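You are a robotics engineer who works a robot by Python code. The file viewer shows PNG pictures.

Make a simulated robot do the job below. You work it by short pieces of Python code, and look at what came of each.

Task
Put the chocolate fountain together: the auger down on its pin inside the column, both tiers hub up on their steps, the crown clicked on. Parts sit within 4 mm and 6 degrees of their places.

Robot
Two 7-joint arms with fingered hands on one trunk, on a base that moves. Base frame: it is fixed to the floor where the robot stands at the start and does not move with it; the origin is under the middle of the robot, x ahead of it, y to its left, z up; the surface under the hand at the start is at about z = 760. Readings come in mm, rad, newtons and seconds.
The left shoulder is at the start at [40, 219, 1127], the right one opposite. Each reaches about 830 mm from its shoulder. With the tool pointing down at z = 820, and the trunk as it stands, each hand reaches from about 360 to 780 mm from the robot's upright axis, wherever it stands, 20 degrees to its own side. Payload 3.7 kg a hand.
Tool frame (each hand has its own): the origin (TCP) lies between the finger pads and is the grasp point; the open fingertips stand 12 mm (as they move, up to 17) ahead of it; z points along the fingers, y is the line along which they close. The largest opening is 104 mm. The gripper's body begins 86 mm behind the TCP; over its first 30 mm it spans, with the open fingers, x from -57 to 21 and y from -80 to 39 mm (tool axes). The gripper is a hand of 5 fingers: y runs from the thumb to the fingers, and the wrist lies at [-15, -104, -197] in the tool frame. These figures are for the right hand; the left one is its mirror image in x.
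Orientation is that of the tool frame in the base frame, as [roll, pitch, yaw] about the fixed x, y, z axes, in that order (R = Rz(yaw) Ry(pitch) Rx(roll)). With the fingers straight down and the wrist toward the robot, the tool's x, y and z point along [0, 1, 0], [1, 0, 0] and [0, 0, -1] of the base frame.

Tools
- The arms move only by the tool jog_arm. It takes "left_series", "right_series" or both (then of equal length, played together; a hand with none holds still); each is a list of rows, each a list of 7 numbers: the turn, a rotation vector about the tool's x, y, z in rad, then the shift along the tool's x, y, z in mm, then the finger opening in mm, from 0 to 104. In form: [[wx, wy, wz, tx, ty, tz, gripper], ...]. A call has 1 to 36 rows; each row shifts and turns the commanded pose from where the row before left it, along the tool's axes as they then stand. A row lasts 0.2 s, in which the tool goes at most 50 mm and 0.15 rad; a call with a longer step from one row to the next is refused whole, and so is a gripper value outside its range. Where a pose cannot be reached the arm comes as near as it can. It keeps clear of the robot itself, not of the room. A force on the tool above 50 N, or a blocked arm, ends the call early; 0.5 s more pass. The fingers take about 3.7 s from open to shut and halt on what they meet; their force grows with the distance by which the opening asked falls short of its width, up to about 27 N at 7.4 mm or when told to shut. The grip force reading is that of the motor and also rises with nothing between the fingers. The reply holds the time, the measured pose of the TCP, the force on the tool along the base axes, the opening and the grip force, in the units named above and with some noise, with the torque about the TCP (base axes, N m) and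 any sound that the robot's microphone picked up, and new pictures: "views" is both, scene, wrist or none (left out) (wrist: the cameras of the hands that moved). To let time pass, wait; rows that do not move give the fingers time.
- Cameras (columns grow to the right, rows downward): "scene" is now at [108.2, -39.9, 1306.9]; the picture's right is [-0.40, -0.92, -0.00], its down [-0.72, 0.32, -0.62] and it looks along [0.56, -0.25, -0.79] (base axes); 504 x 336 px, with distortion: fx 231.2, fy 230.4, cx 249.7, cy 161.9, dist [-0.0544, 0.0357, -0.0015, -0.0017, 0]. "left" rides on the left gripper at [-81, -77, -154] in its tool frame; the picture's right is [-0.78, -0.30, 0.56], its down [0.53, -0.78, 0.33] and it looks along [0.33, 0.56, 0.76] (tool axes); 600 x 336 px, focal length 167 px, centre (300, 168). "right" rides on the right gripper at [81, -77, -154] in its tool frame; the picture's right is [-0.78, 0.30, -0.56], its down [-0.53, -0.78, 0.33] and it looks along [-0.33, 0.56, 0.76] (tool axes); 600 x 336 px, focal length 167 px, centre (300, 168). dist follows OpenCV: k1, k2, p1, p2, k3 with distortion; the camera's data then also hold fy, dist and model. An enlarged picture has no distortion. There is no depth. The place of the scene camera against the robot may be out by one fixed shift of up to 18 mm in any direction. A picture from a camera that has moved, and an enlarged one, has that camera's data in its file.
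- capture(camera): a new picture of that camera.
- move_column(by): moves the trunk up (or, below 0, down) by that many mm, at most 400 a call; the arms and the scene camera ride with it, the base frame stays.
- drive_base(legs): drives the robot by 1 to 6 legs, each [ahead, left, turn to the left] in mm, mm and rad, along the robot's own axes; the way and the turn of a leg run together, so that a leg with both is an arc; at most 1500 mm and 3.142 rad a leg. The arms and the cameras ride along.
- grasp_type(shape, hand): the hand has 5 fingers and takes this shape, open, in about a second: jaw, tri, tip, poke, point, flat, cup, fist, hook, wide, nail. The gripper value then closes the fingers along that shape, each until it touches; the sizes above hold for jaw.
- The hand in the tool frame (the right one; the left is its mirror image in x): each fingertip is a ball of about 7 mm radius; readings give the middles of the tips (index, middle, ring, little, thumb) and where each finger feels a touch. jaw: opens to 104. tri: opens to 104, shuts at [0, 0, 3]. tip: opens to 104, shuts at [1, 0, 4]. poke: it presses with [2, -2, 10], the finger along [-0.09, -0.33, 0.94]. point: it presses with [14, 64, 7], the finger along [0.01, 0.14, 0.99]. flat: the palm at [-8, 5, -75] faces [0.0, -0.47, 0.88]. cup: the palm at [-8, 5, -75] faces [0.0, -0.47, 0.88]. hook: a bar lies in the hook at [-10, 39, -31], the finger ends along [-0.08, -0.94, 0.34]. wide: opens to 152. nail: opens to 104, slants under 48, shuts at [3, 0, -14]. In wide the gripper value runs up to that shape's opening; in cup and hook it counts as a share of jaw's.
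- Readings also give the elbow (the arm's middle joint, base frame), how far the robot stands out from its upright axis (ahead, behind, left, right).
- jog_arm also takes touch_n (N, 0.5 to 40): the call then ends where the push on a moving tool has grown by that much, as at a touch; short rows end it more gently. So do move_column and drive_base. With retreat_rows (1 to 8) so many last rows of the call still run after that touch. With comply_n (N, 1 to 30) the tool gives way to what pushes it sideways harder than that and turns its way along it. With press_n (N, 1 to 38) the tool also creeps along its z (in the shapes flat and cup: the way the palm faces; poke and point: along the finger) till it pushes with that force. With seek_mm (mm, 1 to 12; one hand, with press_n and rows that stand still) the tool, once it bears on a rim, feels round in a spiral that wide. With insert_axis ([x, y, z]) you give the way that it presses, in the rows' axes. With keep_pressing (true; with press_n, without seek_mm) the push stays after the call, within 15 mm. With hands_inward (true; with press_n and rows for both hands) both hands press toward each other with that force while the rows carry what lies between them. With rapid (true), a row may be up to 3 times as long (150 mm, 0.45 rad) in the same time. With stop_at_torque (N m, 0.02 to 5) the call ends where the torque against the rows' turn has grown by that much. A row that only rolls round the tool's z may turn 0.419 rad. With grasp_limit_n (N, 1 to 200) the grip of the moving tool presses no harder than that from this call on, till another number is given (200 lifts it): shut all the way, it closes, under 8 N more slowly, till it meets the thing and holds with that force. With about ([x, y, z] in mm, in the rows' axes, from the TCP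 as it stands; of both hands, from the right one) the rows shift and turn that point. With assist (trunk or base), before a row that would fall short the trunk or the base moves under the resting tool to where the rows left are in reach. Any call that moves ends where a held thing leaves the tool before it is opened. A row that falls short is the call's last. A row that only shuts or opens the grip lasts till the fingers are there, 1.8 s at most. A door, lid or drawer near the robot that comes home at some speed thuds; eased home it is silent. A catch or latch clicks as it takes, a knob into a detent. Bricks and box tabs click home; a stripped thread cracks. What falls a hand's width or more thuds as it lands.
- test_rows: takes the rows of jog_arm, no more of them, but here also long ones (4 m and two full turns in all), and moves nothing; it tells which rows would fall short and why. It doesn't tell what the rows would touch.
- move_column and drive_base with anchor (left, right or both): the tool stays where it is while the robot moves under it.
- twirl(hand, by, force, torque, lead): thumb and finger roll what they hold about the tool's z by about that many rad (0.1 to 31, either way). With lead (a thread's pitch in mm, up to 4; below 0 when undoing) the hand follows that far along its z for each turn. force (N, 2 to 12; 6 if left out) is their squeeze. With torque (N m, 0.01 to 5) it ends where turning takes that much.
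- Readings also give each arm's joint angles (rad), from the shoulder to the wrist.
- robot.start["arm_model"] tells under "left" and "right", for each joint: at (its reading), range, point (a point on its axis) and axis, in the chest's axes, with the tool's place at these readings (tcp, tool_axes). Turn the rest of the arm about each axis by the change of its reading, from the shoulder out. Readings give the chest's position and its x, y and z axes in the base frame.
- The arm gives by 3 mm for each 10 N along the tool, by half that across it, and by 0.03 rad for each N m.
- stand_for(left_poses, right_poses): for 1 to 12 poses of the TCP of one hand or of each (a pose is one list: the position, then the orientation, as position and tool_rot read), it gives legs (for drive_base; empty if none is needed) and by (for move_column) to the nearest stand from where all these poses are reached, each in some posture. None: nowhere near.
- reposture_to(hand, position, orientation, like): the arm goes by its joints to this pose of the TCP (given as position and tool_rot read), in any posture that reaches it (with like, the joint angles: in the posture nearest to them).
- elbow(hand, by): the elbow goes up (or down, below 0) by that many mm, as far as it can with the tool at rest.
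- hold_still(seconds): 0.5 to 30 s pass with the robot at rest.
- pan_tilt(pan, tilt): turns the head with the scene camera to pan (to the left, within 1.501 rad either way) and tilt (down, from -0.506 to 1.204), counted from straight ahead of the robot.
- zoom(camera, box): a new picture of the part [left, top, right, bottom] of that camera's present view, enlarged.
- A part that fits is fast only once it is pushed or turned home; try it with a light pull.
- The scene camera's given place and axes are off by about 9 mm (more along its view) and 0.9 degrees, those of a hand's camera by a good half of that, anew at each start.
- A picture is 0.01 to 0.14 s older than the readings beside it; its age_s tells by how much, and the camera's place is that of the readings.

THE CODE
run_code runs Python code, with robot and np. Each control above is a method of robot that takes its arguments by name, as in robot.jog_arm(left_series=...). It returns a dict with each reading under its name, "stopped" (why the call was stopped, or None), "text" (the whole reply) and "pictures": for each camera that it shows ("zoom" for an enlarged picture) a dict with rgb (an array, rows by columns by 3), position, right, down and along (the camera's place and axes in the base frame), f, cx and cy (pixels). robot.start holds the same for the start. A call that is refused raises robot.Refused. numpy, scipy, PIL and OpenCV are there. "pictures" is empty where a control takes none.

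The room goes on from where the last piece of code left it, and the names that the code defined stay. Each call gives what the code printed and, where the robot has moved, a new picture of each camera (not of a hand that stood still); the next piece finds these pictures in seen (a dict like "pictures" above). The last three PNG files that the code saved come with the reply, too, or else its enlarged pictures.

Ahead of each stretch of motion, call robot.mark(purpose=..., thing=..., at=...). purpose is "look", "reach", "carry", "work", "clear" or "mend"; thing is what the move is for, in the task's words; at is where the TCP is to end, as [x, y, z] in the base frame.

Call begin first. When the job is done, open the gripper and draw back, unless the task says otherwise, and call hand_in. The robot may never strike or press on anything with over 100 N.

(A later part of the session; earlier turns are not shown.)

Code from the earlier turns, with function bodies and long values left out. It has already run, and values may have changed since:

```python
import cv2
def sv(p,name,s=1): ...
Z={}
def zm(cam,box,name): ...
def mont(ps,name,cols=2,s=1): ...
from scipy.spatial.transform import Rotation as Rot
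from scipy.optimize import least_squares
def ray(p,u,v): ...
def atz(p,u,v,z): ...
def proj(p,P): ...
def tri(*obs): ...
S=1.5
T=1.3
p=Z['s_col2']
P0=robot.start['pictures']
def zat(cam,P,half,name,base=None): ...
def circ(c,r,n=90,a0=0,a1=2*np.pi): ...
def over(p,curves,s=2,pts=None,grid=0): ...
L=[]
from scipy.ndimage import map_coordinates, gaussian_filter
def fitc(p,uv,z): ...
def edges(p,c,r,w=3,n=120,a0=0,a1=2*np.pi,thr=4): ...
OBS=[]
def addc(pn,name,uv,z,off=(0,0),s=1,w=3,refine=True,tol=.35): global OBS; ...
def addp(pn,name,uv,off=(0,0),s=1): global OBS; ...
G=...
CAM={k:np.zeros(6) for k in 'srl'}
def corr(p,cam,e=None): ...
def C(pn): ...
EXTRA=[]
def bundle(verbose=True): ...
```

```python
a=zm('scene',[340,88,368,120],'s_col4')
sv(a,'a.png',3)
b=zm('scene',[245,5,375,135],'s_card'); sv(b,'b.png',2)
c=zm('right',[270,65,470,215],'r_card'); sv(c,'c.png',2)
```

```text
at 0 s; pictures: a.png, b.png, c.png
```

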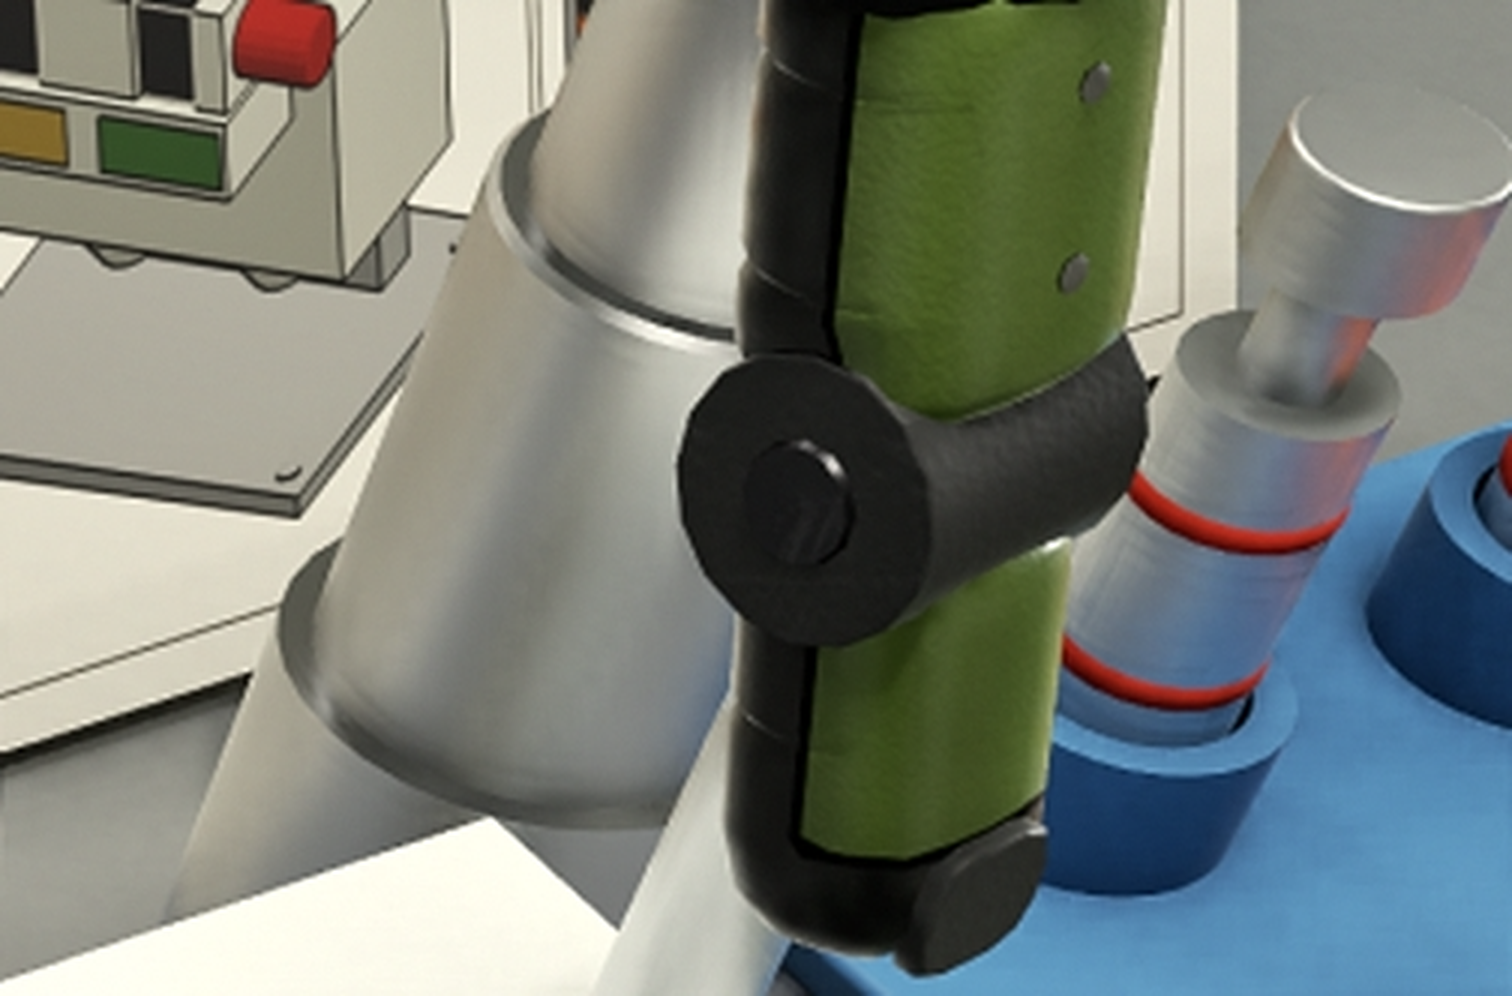

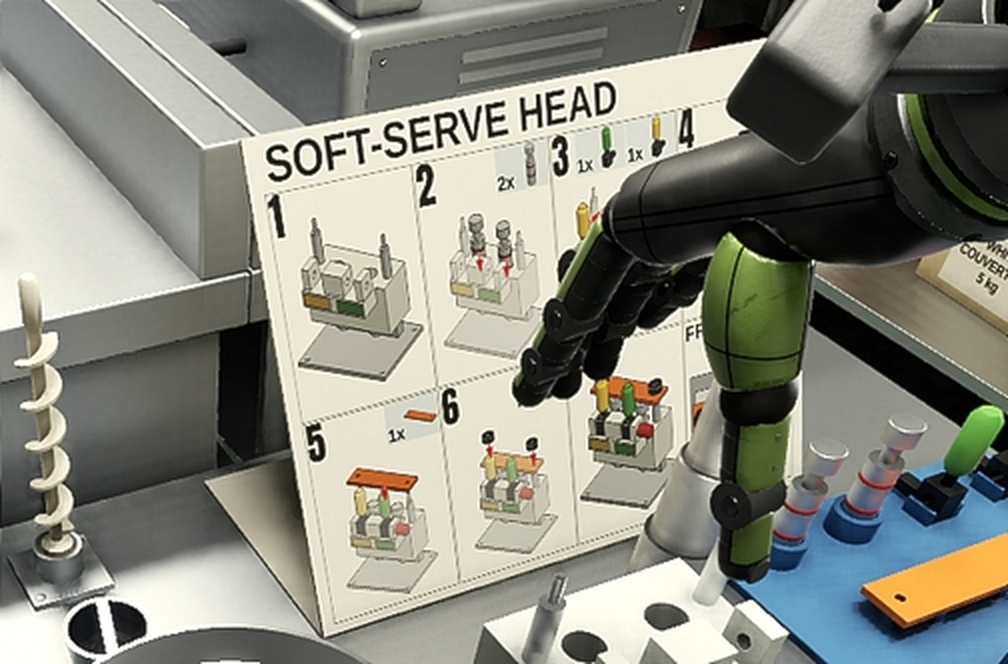

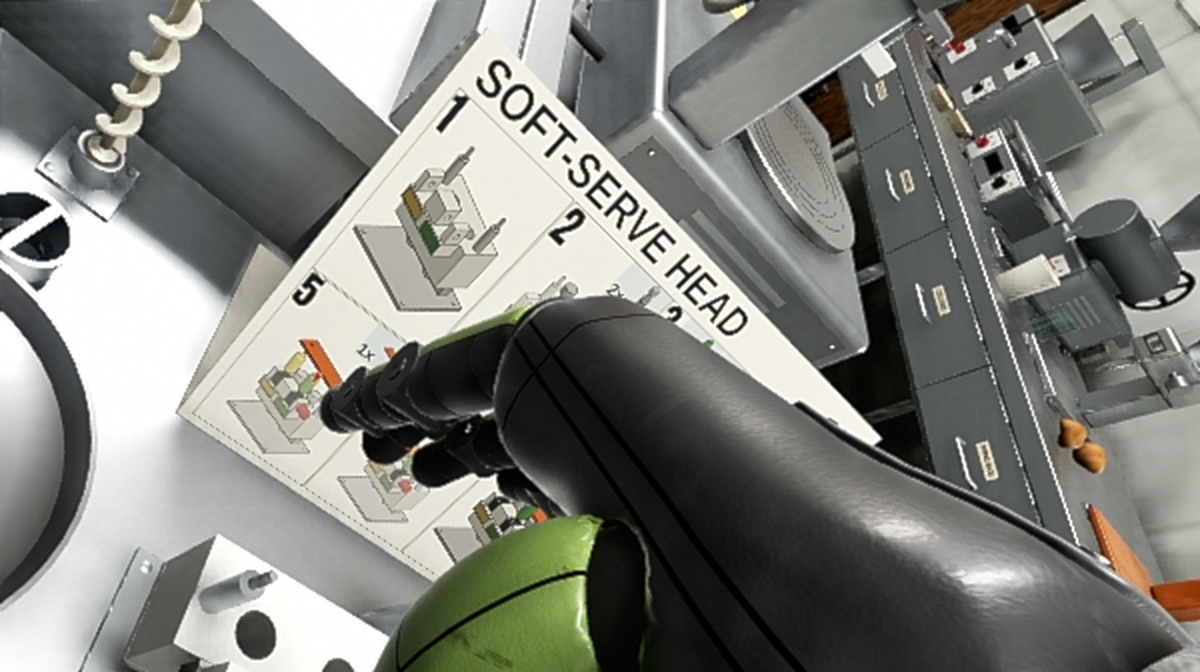

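```python
addp('s_card','cardTL',(244,139),s=2);addp('r_card','cardTL',(488,28),s=2)
addp('s_card','cardBL',(327,638),s=2);addp('r_card','cardBL',(180,414),s=2)
addp('s_card','mscrew',(383,62),s=2);addp('r_card','mscrew',(651,152),s=2)
OBS=[o for o in OBS if not(o[0]=='r_tiers')]
bundle()
p=C('s_col4')
lo=np.array([(278,630),(295,580),(335,543),(300,690),(370,765),(450,805),(600,829),(660,826)])/3
up=np.array([(484,190),(505,140),(545,113),(510,250),(570,300),(650,338),(720,352)])/3
for z in (800,820,840,860):print('lo',z,fitc(p,lo,z)[:2])
for z in (860,880,900,920):print('up',z,fitc(p,up,z)[:2])
print('card bottom',atz(p,0,755/3,768),atz(p,250/3,672/3,768),atz(p,1160/3,372/3,768))
print('card TR',atz(C('r_card'),880/2,440/2,G['cardTL'][2]))
print('col foot left edge (right cam)',atz(C('r_card'),362/2,612/2,768),atz(C('r_card'),385/2,605/2,768))
print('piston',atz(p,1150/3,820/3,772),[atz(p,1400/3,140/3,z) for z in (840,860,880)])
print('ss post',tri((C('s_card'),561/2,577/2),(C('r_card'),272/2,577/2)))
```

```text
augtop [ 719.72 -205.22  983.8 ] [7.15 2.81 5.54]
card [ 775.67 -343.23  769.27] [7.72 4.4  8.42]
cardBL [ 588.77 -349.62  765.81] [5.79 4.41 8.98]
cardTL [ 729.   -343.06 1031.89] [7.89 4.25 5.09]
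collar [ 426.72 -201.14  870.06   31.74] [3.29 2.57 6.67 0.49]
crown [ 615.64 -203.18  807.66   28.87] [5.26 2.78 7.6  0.45]
crown_in [ 615.69 -203.19  807.5    25.22] [5.26 2.78 7.6  0.39]
far [632.99  29.22 811.41  28.03] [5.49 3.69 7.63 0.44]
far_in [633.11  29.27 811.27  22.96] [5.49 3.69 7.63 0.37]
far_rim [634.17  29.37 766.08  75.45] [5.72 3.82 8.4  1.33]
mscrew [ 925.41 -553.77  980.45] [13.07  8.47  6.54]
near [416.99  13.93 805.55  24.57] [3.2  3.38 7.53 0.38]
near_in [416.77  13.77 805.9   19.47] [3.22 3.4  7.56 0.31]
near_rim [416.83  13.95 766.57  54.67] [3.33 3.47 8.4  0.94]
pin [ 426.8  -201.23  862.  ] [3.43 2.62 7.01]
screw [ 697.98 -183.39  773.3 ] [6.5  2.9  8.28]
ss1 [ 374.57 -374.13  772.16] [3.42 4.53 8.45]
ss2 [ 474.82 -372.65  772.62] [4.27 4.61 8.66]
{'s': array([-4.66,  2.37, -6.33,  5.46,  8.53, -0.74]), 'r': array([-0.63, -0.02,  3.91, -3.71, -0.68, -1.12]), 'l': array([-0.36, -0.27, -3.31, -0.96, -5.14,  0.19])} 8.820037679366678
[('r_aug', 'screw', 0.61), ('s_aug', 'card', 0.63), ('s_tiers', 'far_rim', 0.61)]
lo 800 (array([ 549.24, -607.79,  800.  ]), np.float64(28.08355765199862))
lo 820 (array([ 531.83, -585.29,  820.  ]), np.float64(26.98931518617906))
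lo 840 (array([ 514.42, -562.79,  840.  ]), np.float64(25.894917383327684))
lo 860 (array([ 497.01, -540.29,  860.  ]), np.float64(24.800091071982543))
up 860 (array([ 549.8 , -606.73,  860.  ]), np.float64(23.33439821695294))
up 880 (array([ 530.04, -581.27,  880.  ]), np.float64(22.29949918755521))
up 900 (array([ 510.28, -555.81,  900.  ]), np.float64(21.26467714093955))
up 920 (array([ 490.52, -530.35,  920.  ]), np.float64(20.22992501325236))
card bottom [ 589.86 -575.03  768.  ] [ 590.49 -612.32  768.  ] [ 592.55 -755.56  768.  ]
card TR [ 732.84 -757.13 1031.89]
col foot left edge (right cam) [ 531.05 -541.09  768.  ] [ 546.91 -559.78  768.  ]
piston [ 521.95 -688.71  772.  ] [array([ 550.5 , -714.99,  840.  ]), array([ 531.55, -686.01,  860.  ]), array([ 512.6 , -657.03,  880.  ])]
ss post (array([ 432.61, -381.11,  931.14]), [0.1, 0.1])
at 0 s; pictures: none, as the robot has not moved
```

```python
ST={'r':robot.start}
def keep(r):
    if 'right_position' in r or 'left_position' in r: ST['r']={**ST['r'],**r}
    return r
def Rof(rpy): return Rot.from_euler('xyz',rpy).as_matrix()
def pose(h): r=ST['r'];return np.array(r[h+'_position'],float),Rof(r[h+'_tool_rot'])
RD=np.array([[0,1,0],[1,0,0],[0,0,-1.]]).T
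def Rz(d): return Rot.from_euler('z',d,degrees=True).as_matrix()
def Rdown(yaw=0,tilt=0): return Rz(yaw)@RD@Rot.from_euler('y',tilt,degrees=True).as_matrix()
def rpy(R): return Rot.from_matrix(R).as_euler('xyz')
def torows(p0,R0,poses):
    rows=[];p,R=p0,R0
    for q,Q,g in poses:
        rows.append([*Rot.from_matrix(R.T@Q).as_rotvec(),*(R.T@(q-p)),float(g)]);p,R=q,Q
    return [[float(x) for x in r] for r in rows]
def path(h,wps,v=40,w=.12,g0=None,start=None,blend=30,ease=True):
    """wps: (pos,R,grip); corners rounded, speed eased"""
    p,R=start if start is not None else pose(h)
    g=wps[0][2] if g0 is None else g0
    K=[(p,R,g)]+[(np.array(a,float),b,c) for a,b,c in wps]
    D=[max(np.linalg.norm(K[i+1][0]-K[i][0])/v,Rot.from_matrix(K[i][1].T@K[i+1][1]).magnitude()/w,1e-6) for i in range(len(wps))]
    T=np.r_[0,np.cumsum(D)]
    def lin(t):
        i=min(max(np.searchsorted(T,t,'right')-1,0),len(D)-1);s=(t-T[i])/D[i]
        return K[i][0]+s*(K[i+1][0]-K[i][0]),K[i][1]@Rot.from_rotvec(s*Rot.from_matrix(K[i][1].T@K[i+1][1]).as_rotvec()).as_matrix(),K[i][2]+s*(K[i+1][2]-K[i][2])
    def at(t):
        q,Q,g=lin(t)
        for i in range(1,len(D)):
            b=min(blend/v,D[i-1]/2,D[i]/2)
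            if abs(t-T[i])<b:
                s=(t-T[i]+b)/(2*b);q=(1-s)**2*lin(T[i]-b)[0]+2*s*(1-s)*K[i][0]+s*s*lin(T[i]+b)[0]
        return q,Q,g
    n=max(1,int(np.ceil(T[-1]+(1.9 if ease else 0))))
    sp=np.ones(n)
    if ease and n>=4: sp[0]=sp[-1]=.35;sp[1]=sp[-2]=.75
    ts=np.cumsum(sp)/sp.sum()*T[-1]
    return torows(p,R,[at(t) for t in ts])
def brief(r,h):
    print('t',r.get('t'),'stopped',r['stopped'])
    for k in ['position','tool_rot','contact_force','wrist_torque','gripper_width','gripper_force','joint angles']: print('  ',k,np.round(r[h+'_'+k],3).tolist())
    known=set(robot.start.keys())
    for k in r:
        if k not in known: print('  ',k,r[k])
    print('   chest',r.get('chest position'),'base',r.get('robot x, y, heading'))
def jog(h,rows,**kw):
    r=keep(robot.jog_arm(**{h+'_series':rows},**kw));brief(r,h);return r
# arm model
AM=robot.start['arm_model']
def fk(h,q,chest=None):
    m=AM[h];Rm=np.eye(3);t=np.zeros(3);pts=[]
    for i in range(7):
        a=np.array(m['axis'][i]);a=a/np.linalg.norm(a);pt=np.array(m['point'][i]);pts.append(Rm@pt+t)
        Ri=Rot.from_rotvec(a*(q[i]-m['at'][i])).as_matrix();ti=pt-Ri@pt
        t=Rm@ti+t;Rm=Rm@Ri
    cp=np.array(ST['r']['chest position']) if chest is None else chest;CA=np.array(ST['r']['chest axes']).T
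    return cp+CA@(Rm@np.array(m['tcp'])+t),CA@Rm@np.array(m['tool_axes']).T,[cp+CA@x for x in pts]
def ik(h,p,R,q0=None,chest=None):
    rg=np.array(AM[h]['range']);q0=np.array(ST['r'][h+'_joint angles']) if q0 is None else q0
    mid=rg.mean(1);hw=(rg[:,1]-rg[:,0])/2
    def f(q):
        a,B,_=fk(h,q,chest);return np.r_[a-p,300*Rot.from_matrix(R.T@B).as_rotvec(),2*((q-mid)/hw)**3,.5*(q-q0)]
    s=least_squares(f,np.clip(q0,rg[:,0]+.02,rg[:,1]-.02),bounds=(rg[:,0]+.01,rg[:,1]-.01))
    return s.x,np.linalg.norm(s.fun[:6]),fk(h,s.x,chest)[2][3]
for nm,p,yaws in [('col',[520,-570,940],(-20,0,20,40)),('colhi',[520,-570,1130],(-20,0,20,40)),('colplace',[426,-201,1020],(-20,0,20,40)),('aug',[719,-205,972],(0,30,60)),('aughi',[426,-201,1260],(0,30,60,90)),('auglo',[426,-201,1050],(0,30,60,90,120))]:
    for y in yaws:
        q,e,el=ik('right',np.array(p),Rdown(y));print(nm,y,q,round(e,1),el)
rows=path('right',[([520,-568,1030],Rdown(15),80)])
print(len(rows),robot.test_rows(right_series=rows)['text'])
```

```text
col -20 [ 0.84  1.25 -0.54  1.35  1.09 -1.22  0.31] 0.0 [ 133.91 -516.06 1065.68]
col 0 [ 0.86  1.22 -0.48  1.21  1.32 -1.22 -0.19] 0.0 [ 140.9  -513.13 1062.74]
col 20 [ 1.    1.15 -0.53  0.98  1.5  -1.35 -0.7 ] 0.0 [ 166.87 -503.7  1066.46]
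col 40 [ 1.27  1.03 -0.69  0.61  1.57 -1.55 -1.19] 0.0 [ 211.86 -483.3  1089.36]
colhi -20 [-0.52  2.08  0.6   1.11  1.83 -1.14  0.22] 0.0 [ 136.67 -489.86 1261.68]
colhi 0 [-0.63  2.07  0.72  0.94  2.06 -1.19 -0.28] 0.0 [ 148.48 -491.01 1249.8 ]
colhi 20 [-0.84  2.14  0.92  0.63  2.26 -1.4  -0.78] 0.1 [ 185.36 -477.67 1240.09]
colhi 40 [-1.09  2.32  1.33  0.14  2.14 -1.73 -1.26] 12.6 [ 246.41 -437.58 1229.14]
colplace -20 [-0.67  2.37  0.88  2.25  1.39 -1.27  1.74] 0.0 [ 196.79 -429.16 1306.16]
colplace 0 [-0.59  2.26  0.78  2.27  1.39 -1.03  1.35] 0.0 [ 169.99 -455.02 1295.05]
colplace 20 [-0.54  2.18  0.69  2.22  1.54 -0.82  0.84] 0.0 [ 151.71 -472.19 1282.76]
colplace 40 [-0.57  2.13  0.69  2.12  1.86 -0.73  0.2 ] 0.0 [ 148.92 -481.65 1268.4 ]
aug 0 [-1.14  2.56  0.94  1.27  1.57 -0.71  0.77] 61.6 [ 293.13 -380.78 1229.86]
aug 30 [-1.14  2.56  0.87  1.16  2.2  -0.6  -0.2 ] 62.3 [ 293.15 -381.46 1228.72]
aug 60 [-1.14  2.56  0.83  1.06  2.69 -0.78 -1.03] 88.2 [ 293.13 -381.96 1227.96]
aughi 0 [-0.38  2.4   1.11  1.69  1.95 -1.46  0.84] 0.0 [ 139.35 -420.41 1351.59]
aughi 30 [-0.45  2.31  1.15  1.62  2.16 -1.36  0.24] 0.0 [ 146.51 -441.25 1327.31]
aughi 60 [-0.6   2.31  1.24  1.44  2.41 -1.45 -0.35] 0.0 [ 174.27 -439.7  1311.7 ]
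aughi 90 [-0.75  2.42  1.33  1.2   2.6  -1.7  -0.87] 0.0 [ 213.8  -414.65 1306.89]
auglo 0 [-0.54  2.26  0.82  2.23  1.5  -1.07  1.27] 0.0 [ 160.27 -455.01 1302.18]
auglo 30 [-0.51  2.15  0.73  2.14  1.78 -0.83  0.48] 0.0 [ 142.2  -477.72 1280.19]
auglo 60 [-0.66  2.11  0.83  1.95  2.23 -0.9  -0.4 ] 0.0 [ 158.22 -482.81 1258.4 ]
auglo 90 [-0.84  2.2   0.96  1.72  2.52 -1.17 -1.06] 0.0 [ 195.45 -466.22 1251.7 ]
auglo 120 [-0.96  2.35  1.04  1.51  2.63 -1.49 -1.54] 0.0 [ 238.32 -432.9  1252.47]
10 every row is in reach
right fingertips at the last pose, as now bent (base frame): [[574.0, -547.0, 1029.0], [580.0, -563.0, 1028.0], [584.0, -579.0, 1032.0], [586.0, -594.0, 1051.0], [463.0, -583.0, 1030.0]]
at 0 s; pictures: scene
```

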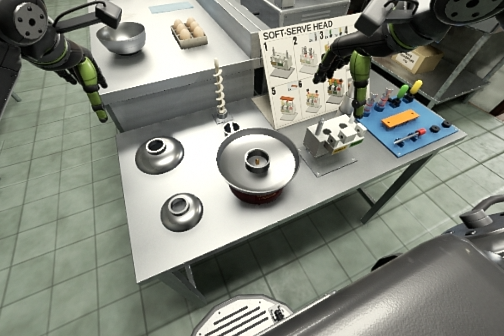

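```python
robot.mark(purpose='reach',thing='column',at=[520,-568,940])
r=keep(robot.grasp_type(shape='tri',hand='right'));print(r['text'])
r=jog('right',path('right',[([520,-566,1030],Rdown(0),72)],g0=100));print(r['text'])
a=zat('scene',[520,-570,880],110,'s_c1',P0['scene'])
b=zat('right',[520,-570,880],110,'r_c1')
mont([a,b],'a.png',2,1.6)
```

```text
t: 0.9
left_position: [578.1, 88.1, 1019.1]
left_tool_rot: [-3.139, -0.002, 1.572]
left_contact_force: [-0.1, 0.8, 0.4]
left_wrist_torque: [-0.01, -0.02, 0.04]
left_gripper_width: 103.5
left_gripper_force: 0.0
left_shape: jaw
left_fingertips: [[-6.0, 57.9, 3.0], [10.7, 59.0, 3.9], [28.4, 60.8, 0.5], [42.9, 56.7, -19.5], [0.2, -59.2, 2.6]]
left_joint angles: [1.248, 0.291, -0.777, 1.588, 0.625, -1.826, 0.775]
left_elbow: [336.4, 296.6, 1040.1]
right_position: [365.8, -327.8, 1049.3]
right_tool_rot: [-3.139, -0.001, 1.571]
right_contact_force: [0.0, -1.4, 1.4]
right_wrist_torque: [0.02, -0.02, 0.0]
right_gripper_width: 102.4
right_gripper_force: 0.1
right_shape: tri
right_fingertips: [[8.4, 57.4, 4.1], [-8.7, 58.9, 3.9], [-24.7, -7.7, -49.7], [-37.0, -9.1, -55.0], [-0.5, -58.7, 2.3]]
right_joint angles: [0.267, 1.754, 0.145, 2.323, 1.532, -1.281, 0.806]
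right_elbow: [43.7, -531.8, 1192.7]
trunk travel left (down, up): [-364.0, 107.0]
robot x, y, heading: [-3.9, 0.9, -0.001]
stands out: [654.0, 366.0, 370.0, 605.0]
chest position: [1.4, -1.2, 1126.4]
chest axes: [[1.0, 0.0, -0.0014], [0.0, 1.0, 0.0014], [0.0014, -0.0014, 1.0]]
head pan, tilt: [-0.415, 0.904]
t 4.1 stopped None
   position [521.4, -565.8, 1031.2]
   tool_rot [3.14, -0.002, 1.575]
   contact_force [0.5, -0.1, 0.0]
   wrist_torque [0.02, 0.02, 0.02]
   gripper_width 71.9
   gripper_force 0.1
   joint angles [-0.583, 1.979, 0.459, 1.18, 2.089, -0.918, -0.241]
   right joints allow a turn about the tool's z of [2.269, -0.698]
   chest [2.7, -2.9, 1128.5] base [-3.9, 0.9, -0.001]
t: 4.1
left_position: [578.1, 88.3, 1019.0]
left_tool_rot: [-3.139, -0.002, 1.572]
left_contact_force: [1.0, -0.7, -0.5]
left_wrist_torque: [-0.01, 0.0, -0.01]
left_gripper_width: 103.5
left_gripper_force: 0.0
left_shape: jaw
left_fingertips: [[-6.0, 57.9, 3.0], [10.7, 59.0, 3.9], [28.4, 60.8, 0.5], [42.9, 56.7, -19.5], [0.2, -59.2, 2.6]]
left_joint angles: [1.246, 0.293, -0.777, 1.593, 0.625, -1.827, 0.775]
left_elbow: [336.4, 296.6, 1040.1]
right_position: [521.4, -565.8, 1031.2]
right_tool_rot: [3.14, -0.002, 1.575]
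right_contact_force: [0.5, -0.1, 0.0]
right_wrist_torque: [0.02, 0.02, 0.02]
right_gripper_width: 71.9
right_gripper_force: 0.1
right_shape: tri
right_fingertips: [[8.1, 42.4, 4.7], [-8.8, 43.2, 3.0], [-24.7, -6.7, -55.6], [-36.2, -8.3, -62.1], [0.4, -44.1, 3.1]]
right_joint angles: [-0.583, 1.979, 0.459, 1.18, 2.089, -0.918, -0.241]
right_elbow: [131.6, -508.3, 1228.9]
right joints allow a turn about the tool's z of: [2.269, -0.698]
trunk travel left (down, up): [-364.0, 107.0]
robot x, y, heading: [-3.9, 0.9, -0.001]
stands out: [654.0, 365.0, 370.0, 629.0]
chest position: [2.7, -2.9, 1128.5]
chest axes: [[1.0, 0.0, -0.002], [0.0, 1.0, 0.0019], [0.002, -0.0019, 1.0]]
head pan, tilt: [-0.415, 0.904]
at 4 s; pictures: scene, right, a.png
```

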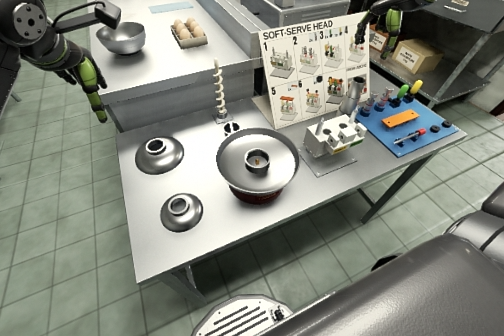

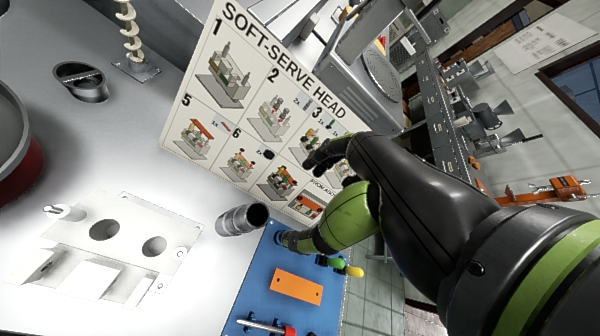

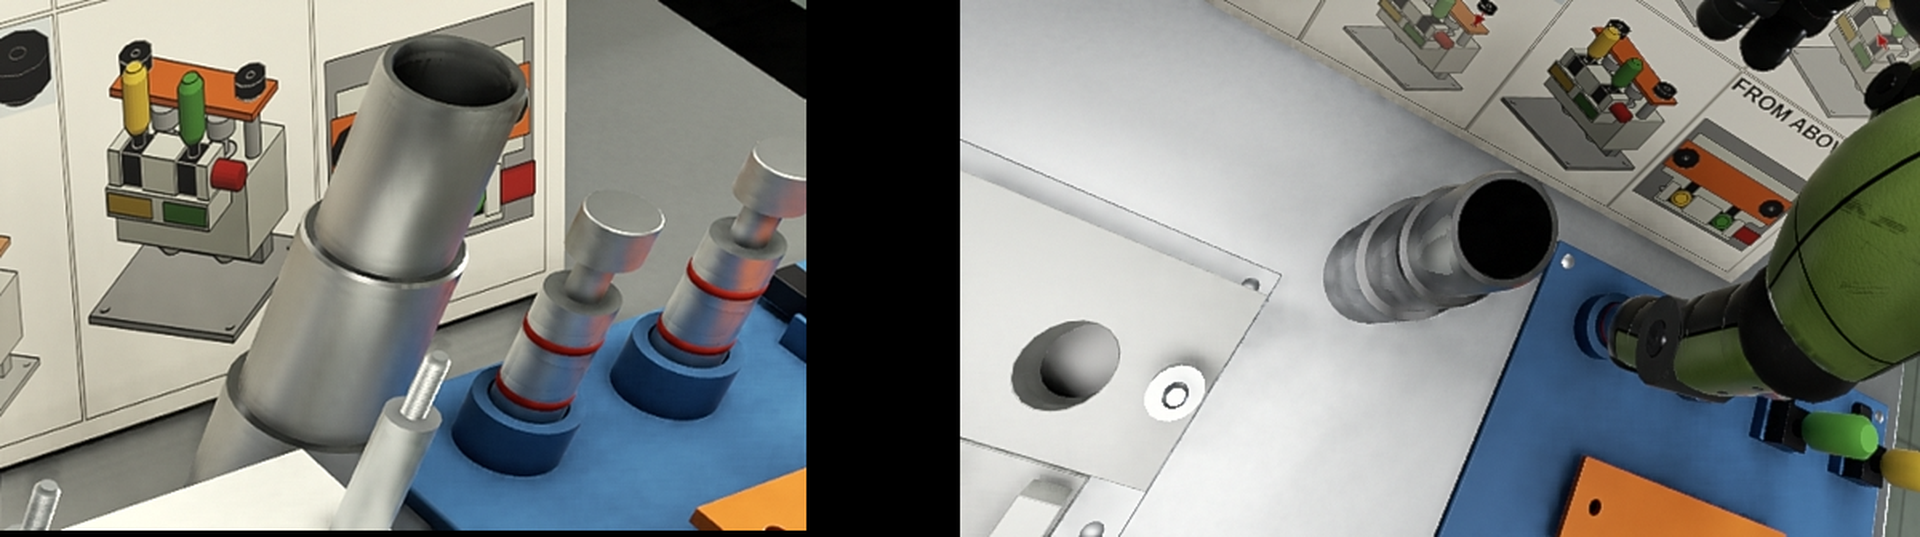

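```python
bs=robot.capture(camera='scene')['pictures']['scene'];br=robot.capture(camera='right')['pictures']['right']
ct=tri((C('s_c1'),456/1.6,72/1.6),(C('r_c1'),(1505-960)/1.6,229/1.6));print(ct)
L=[zat('scene',ct[0],28,'s_c2',bs),zat('right',ct[0]-[0,0,40],50,'r_c2',br),zat('right',[615,-203,795],50,'r_crown2',br),
   zat('right',[719,-205,790],55,'r_stand2',br),zm('right',[150,120,200,160],'r_cardBL2'),zm('right',[285,20,345,70],'r_ms2')]
mont(L,'a.png',3)
for n in ['cardBL','mscrew','ss2','ss1','cardTL']: print(n,proj(corr(br,'r'),G[n]))
print(proj(C('r_ms2'),G['mscrew']))
```

```text
(array([ 505.25, -552.27,  955.  ]), [0.3, 0.3])
cardBL [[159.93 145.78]]
mscrew [[330.79  66.57]]
ss2 [[123.69 197.44]]
ss1 [[ 62.52 259.63]]
cardTL [[217.46 -15.03]]
[[406.11 312.97]]
at 4 s; pictures: a.png
```

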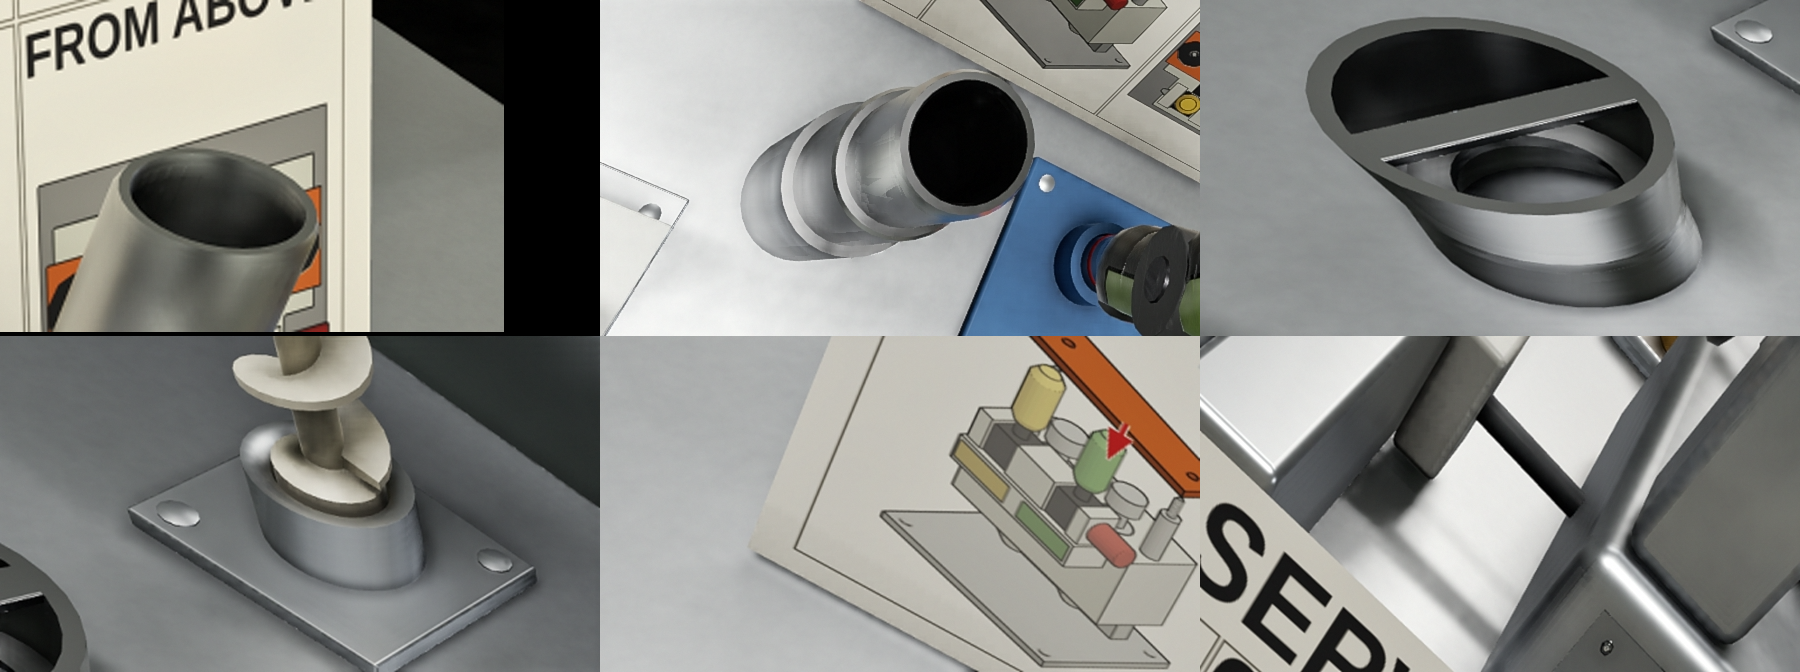

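```python
addc('s_c2','col_in',[(132,185),(308,213),(195,153),(245,248)],955)
addc('r_c2','col_in',[(908,148),(1028,140),(972,79),(965,207)],955,(600,0))
addc('r_c2','col',[(901,150),(1035,138),(965,215),(972,70)],955,(600,0),w=2)
addc('r_crown2','crown',[(1307,85),(1674,150),(1430,17),(1550,215)],808,(1200,0))
addc('r_crown2','crown_in',[(1331,92),(1654,145),(1435,29),(1545,203)],808,(1200,0))
addp('r_stand2','screw',(178,514),(0,336));addp('r_cardBL2','cardBL',(750,548),(600,336));addp('r_ms2','mscrew',(1607,647),(1200,336))
G['col']=[505,-552,955,18];G['col_in']=[505,-552,955,16]
EXTRA[:]=[lambda g,E:(g['col'][2]-g['col_in'][2])/.1]
bundle()
p=C('r_c2')
for nm,uv,zs in [('foot',[(741,205),(750,237),(775,255),(805,261)],(760,765,770)),('lo',[(781,190),(790,225),(820,251),(852,257),(800,130)],(825,830,835,840)),('up',[(835,170),(845,205),(875,234),(905,240),(850,120)],(890,895,900))]:
    for z in zs:
        Q=np.array([atz(p,u-600,v,z) for u,v in uv]);print(nm,z,np.linalg.norm(Q[:,:2]-G['col'][:2],axis=1))
p=C('s_col4')
for nm,uv,zs in [('lo',lo,(835,840,845)),('up',up,(895,900,905))]:
    for z in zs:
        Q=np.array([atz(p,u,v,z) for u,v in uv]);print(nm,z,np.linalg.norm(Q[:,:2]-G['col'][:2],axis=1))
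```

```text
s_c2 col_in [ 500.81 -540.73  955.  ] 15.32 95
r_c2 col_in [ 505.25 -552.65  955.  ] 16.08 120
r_c2 col [ 505.27 -552.68  955.  ] 18.25 83
r_crown2 crown [ 616.3  -199.79  808.  ] 29.12 116
r_crown2 crown_in [ 616.29 -199.8   808.  ] 25.53 104
augtop [ 720.39 -206.06  983.17] [3.88 2.39 3.47]
card [ 776.06 -344.54  768.17] [3.13 2.65 3.36]
cardBL [ 584.47 -347.93  771.16] [2.93 2.45 3.45]
cardTL [ 729.4  -344.27 1031.4 ] [4.76 2.75 3.51]
col [ 505.01 -553.17  954.5    18.01] [2.8  2.34 3.28 0.17]
col_in [ 504.99 -553.09  954.5    15.85] [2.81 2.34 3.28 0.11]
collar [ 426.65 -201.35  869.23   31.82] [2.84 2.34 3.25 0.13]
crown [ 615.98 -203.81  806.62   28.91] [2.85 2.4  3.1  0.09]
crown_in [ 615.97 -203.8   806.56   25.28] [2.85 2.4  3.11 0.08]
far [633.84  29.12 810.43  28.09] [2.91 2.4  3.23 0.1 ]
far_in [633.95  29.17 810.29  23.01] [2.91 2.39 3.23 0.1 ]
far_rim [635.03  29.27 764.97  75.62] [3.26 2.52 3.59 0.59]
mscrew [ 923.56 -554.53  980.91] [3.72 2.6  3.43]
near [417.31  14.27 804.58  24.63] [2.87 2.36 3.15 0.1 ]
near_in [417.12  14.14 804.88  19.52] [2.88 2.38 3.18 0.11]
near_rim [417.14  14.29 765.49  54.8 ] [3.   2.45 3.77 0.44]
pin [ 426.72 -201.45  861.15] [3.01 2.39 3.71]
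screw [ 699.13 -184.62  771.02] [2.91 2.45 3.17]
ss1 [ 373.94 -374.65  771.21] [3.04 2.72 4.28]
ss2 [ 474.32 -373.3   771.82] [3.41 2.84 4.59]
{'s': array([-5.54,  2.76, -7.18,  5.26, 10.33,  0.8 ]), 'r': array([-0.68,  0.33,  3.74, -5.04, -0.27,  0.41]), 'l': array([-0.55, -0.54, -2.88,  0.23, -4.35,  1.8 ])} 13.042092477841615
[('r_aug', 'screw', 1.06), ('s_aug', 'card', 0.68), ('r_aug', 'card', 0.53), ('s_tiers', 'far_rim', 0.61), ('s_card', 'cardBL', 1.12), ('r_card', 'cardBL', 0.64), ('r_ms2', 'mscrew', 0.61)]
foot 760 [24.44 25.05 24.95 26.29]
foot 765 [25.18 25.73 25.34 26.22]
foot 770 [25.93 26.42 25.75 26.18]
lo 825 [21.27 22.08 24.05 26.4  25.12]
lo 830 [22.19 22.93 24.4  26.2  25.31]
lo 835 [23.12 23.78 24.8  26.06 25.55]
lo 840 [24.04 24.65 25.23 25.98 25.84]
up 890 [18.17 18.35 20.59 22.53 20.21]
up 895 [19.34 19.47 21.07 22.38 20.67]
up 900 [20.51 20.59 21.63 22.33 21.2 ]
lo 835 [29.03 34.86 39.55 21.49 11.89  6.59 12.66 17.84]
lo 840 [26.17 30.38 33.9  20.8  15.42 13.22 15.45 18.59]
lo 845 [25.04 27.06 28.98 22.38 20.7  19.99 20.29 21.64]
up 895 [23.45 28.14 30.92 17.53 12.19  9.04  8.97]
up 900 [21.91 23.85 25.03 19.49 17.55 16.72 16.19]
up 905 [23.21 21.85 20.76 24.01 24.28 24.48 23.79]
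at 4 s; pictures: none, as the robot has not moved
```

```python
robot.mark(purpose='reach',thing='column',at=[505,-553,937])
r=jog('right',path('right',[([505,-553,985],Rdown(0),62),([505,-553,937],Rdown(0),56)],g0=72,v=25))
print(r['right_fingertips'])
a=zat('scene',[505,-553,935],60,'s_c3')
b=zat('right',[505,-553,935],55,'r_c3')
def tips(h):
    p,R=pose(h);return np.array(ST['r'][h+'_fingertips'])@R.T+p
cs=[circ(G['col'][:3],18),circ(G['col'][:3],15.85)]+[circ(t,7,24) for t in tips('right')[[0,1,4]]]
mont([over(C('s_c3'),cs,1.6),over(C('r_c3'),cs,1.6)],'a.png',2)
```

```text
t 5.7 stopped None
   position [502.0, -554.3, 937.2]
   tool_rot [3.141, -0.003, 1.564]
   contact_force [0.0, 0.2, 0.5]
   wrist_torque [-0.01, 0.01, -0.03]
   gripper_width 56.5
   gripper_force 0.1
   joint angles [-0.616, 1.859, 0.358, 1.377, 1.937, -0.707, -0.126]
   right joints allow a turn about the tool's z of [2.269, -0.873]
   chest [2.7, -3.0, 1128.5] base [-3.9, 0.9, -0.001]
[[8.3, 35.0, 4.1], [-9.0, 34.3, 4.2], [-24.7, -6.7, -55.6], [-37.3, -8.0, -60.9], [-0.7, -36.1, 2.3]]
at 6 s; pictures: scene, right, a.png
```

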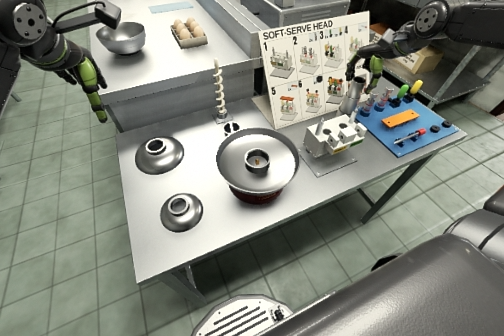

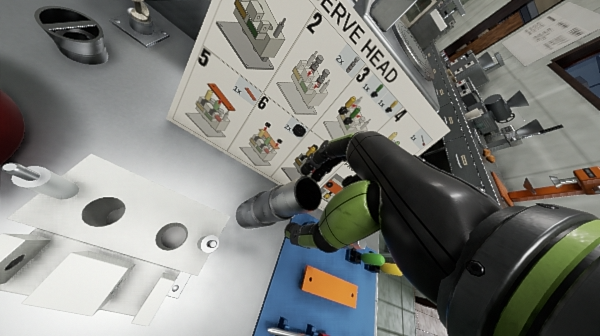

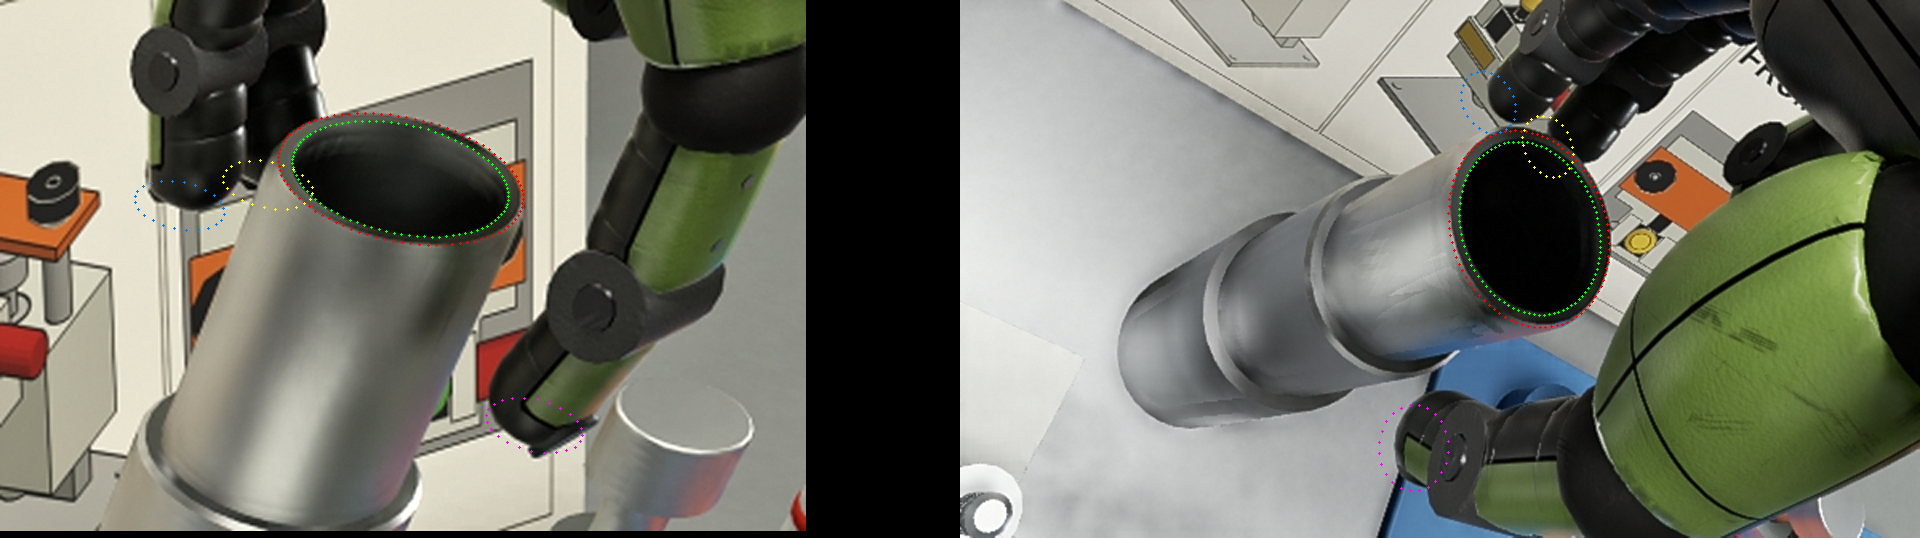

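```python
T_=tips('right');print(T_)
print('index',tri((C('s_c3'),190/1.6,172/1.6),(C('r_c3'),(1517-960)/1.6,92/1.6)))
print('thumb',tri((C('s_c3'),533/1.6,403/1.6),(C('r_c3'),(1428-960)/1.6,440/1.6)))
a=zat('scene',T_[0]+[0,0,10],25,'s_f1');b=zat('right',T_[0]+[0,-8,8],25,'r_f1');c=zat('scene',T_[4]+[0,0,10],25,'s_f2');d=zat('right',T_[4]+[0,0,10],25,'r_f2')
def ball(p,t,r=7):
    d=t-p['position'];d/=np.linalg.norm(d);u=np.cross(d,[0,0,1]);u/=np.linalg.norm(u);v=np.cross(d,u);a=np.linspace(0,6.28,40)
    return t+r*(np.outer(np.cos(a),u)+np.outer(np.sin(a),v))
mont([over(C(n),[ball(C(n),t) for t in T_[[0,1,4]]],1.4) for n in ['s_f1','r_f1','s_f2','r_f2']],'a.png',2)
```

```text
[[ 537.06 -546.23  933.15]
 [ 536.24 -563.52  932.99]
 [ 495.1  -579.12  992.72]
 [ 493.71 -591.73  997.98]
 [ 465.9  -554.75  934.88]]
index (array([ 541.5 , -550.87,  935.48]), [0.2, 0.2])
thumb (array([ 467.67, -555.45,  937.29]), [0.4, 0.4])
at 6 s; pictures: a.png
```

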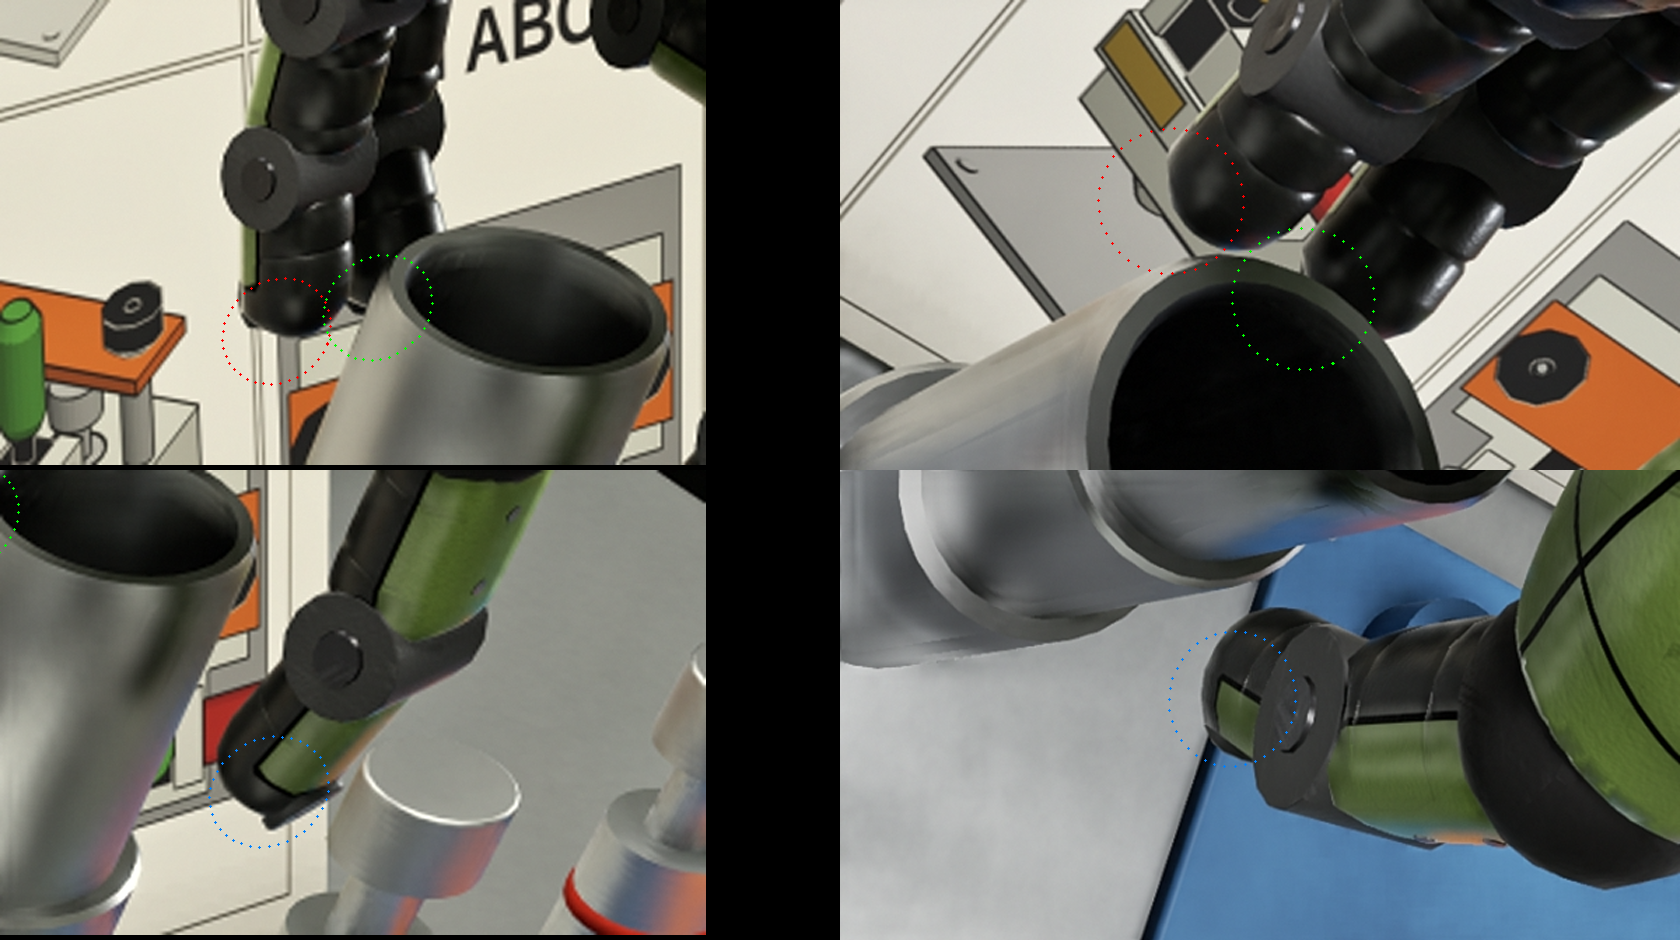

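```python
addp('s_f1','f1',(297,283),s=1.4);addp('r_f1','f1',(1243,175),(840,0),1.4)
addp('s_f2','f2',(272,765),(0,470),1.4);addp('r_f2','f2',(1272,682),(840,470),1.4)
F1,F2=T_[0].copy(),T_[4].copy()
EXTRA.append(lambda g,E:np.r_[g['f1']-F1,g['f2']-F2]/1.8)
def autoc(pn,name,w=4,**kw):
    g=G[name];uv=proj(C(pn),circ(g[:3],g[3],8));addc(pn,name,uv,g[2],w=w,**kw)
zat('right',G['col'][:3],25,'r_c4');autoc('r_c4','col_in')
zat('right',G['crown'][:3],40,'r_crown3');autoc('r_crown3','crown',8);autoc('r_crown3','crown_in',8)
bundle()
```

```text
r_c4 col_in [ 506.96 -554.25  954.5 ] 16.48 113
r_crown3 crown [ 617.76 -197.94  806.62] 29.32 113
r_crown3 crown_in [ 617.8  -197.88  806.56] 25.69 108
augtop [ 719.02 -204.02  980.43] [3.15 1.62 2.35]
card [ 774.66 -342.49  765.29] [1.89 1.84 2.19]
cardBL [ 582.8  -345.84  768.56] [1.6  1.62 2.27]
cardTL [ 728.49 -342.58 1028.49] [4.22 2.13 2.43]
col [ 502.68 -550.47  952.54   17.91] [1.45 1.51 1.7  0.16]
col_in [ 502.74 -550.4   952.54   15.84] [1.44 1.51 1.7  0.09]
collar [ 424.65 -199.17  867.03   31.78] [1.53 1.53 1.88 0.13]
crown [ 614.55 -201.68  803.72   28.91] [1.51 1.56 1.79 0.08]
crown_in [ 614.51 -201.7   803.75   25.29] [1.51 1.56 1.79 0.07]
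f1 [ 537.67 -547.36  935.97] [1.45 1.58 1.96]
f2 [ 466.44 -554.66  934.57] [1.39 1.44 1.56]
far [632.62  31.39 807.55  28.13] [1.64 1.6  1.95 0.1 ]
far_in [632.74  31.45 807.4   23.04] [1.63 1.6  1.95 0.1 ]
far_rim [633.85  31.57 761.94  75.73] [2.1  1.75 2.53 0.59]
mscrew [ 921.82 -552.65  978.45] [2.73 1.87 2.12]
near [415.86  16.57 801.59  24.66] [1.55 1.58 1.87 0.09]
near_in [415.74  16.45 801.79  19.54] [1.56 1.6  1.92 0.11]
near_rim [415.66  16.63 762.46  54.88] [1.73 1.69 2.81 0.44]
pin [ 424.74 -199.27  858.93] [1.82 1.6  2.61]
screw [ 697.75 -182.49  768.25] [1.59 1.61 1.9 ]
ss1 [ 371.9  -372.01  769.41] [1.75 1.98 3.22]
ss2 [ 472.04 -370.69  770.11] [2.37 2.15 3.69]
{'s': array([-6.74,  6.  , -7.08,  4.9 , 10.26,  0.85]), 'r': array([-5.06,  2.05,  4.23, -3.94,  0.86,  1.81]), 'l': array([-0.22,  2.48, -1.15,  0.42, -5.05,  2.57])} 17.802788868219842
[('r_aug', 'screw', 1.08), ('s_aug', 'augtop', 0.53), ('s_aug', 'card', 0.76), ('s_tiers', 'far_rim', 0.6), ('s_card', 'cardBL', 1.12), ('r_card', 'cardBL', 0.54)]
at 6 s; pictures: 067_zoom.png, 069_zoom.png
```

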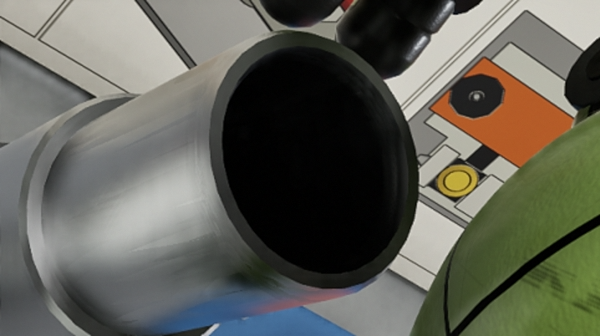

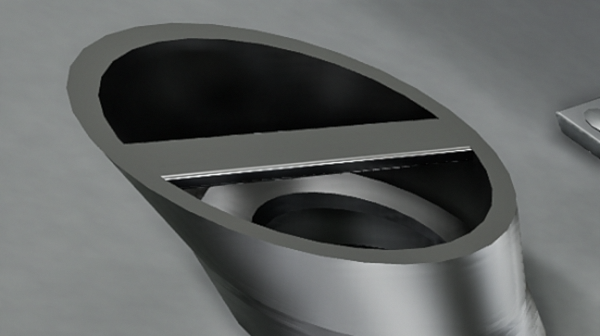

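```python
def rel(h,steps):
    """steps: (dxyz in base, grip[, rotvec in base]) per row"""
    p,R=pose(h);P=[];q,Q=p,R
    for s in steps:
        q=q+np.array(s[0],float)
        if len(s)>2: Q=Rot.from_rotvec(s[2]).as_matrix()@Q
        P.append((q,Q,s[1]))
    return torows(p,R,P)
r=jog('right',rel('right',[([.4,2,-2],51),([.4,2,-2],46),([0,0,0],24),([0,0,0],24),([0,0,0],24)]))
print(r['right_fingertips'])
a=zat('right',[503,-550,900],55,'r_c5');b=zat('scene',[503,-550,900],75,'s_c5')
cs=[circ(G['col'][:3],18),circ(G['col'][:3],15.85),circ([*G['col'][:2],763],25.5)]
mont([over(C('s_c5'),cs,1.5),over(C('r_c5'),cs,1.5)],'a.png',2)
```

```text
t 8.0 stopped None
   position [502.9, -549.0, 933.8]
   tool_rot [3.141, -0.003, 1.564]
   contact_force [-0.3, 0.7, 0.2]
   wrist_torque [0.01, -0.01, 0.05]
   gripper_width 27.7
   gripper_force 16.6
   joint angles [-0.625, 1.864, 0.353, 1.389, 1.93, -0.689, -0.108]
   left_mean force [-0.18, 0.01, 0.09]
   right_mean force [-0.23, 0.29, 0.0]
   right_touch [[8.4, 17.6, 3.6], [-8.5, 16.5, 4.4], None, None, [-0.3, -17.7, 3.1]]
   right joints allow a turn about the tool's z of [2.269, -0.873]
   chest [2.7, -3.0, 1128.5] base [-3.9, 0.9, -0.001]
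[[9.4, 21.6, 3.2], [-10.3, 21.2, 3.4], [-24.9, -5.4, -64.4], [-37.6, -7.1, -69.2], [-0.2, -23.2, 2.8]]
at 8 s; pictures: scene, right, a.png
```

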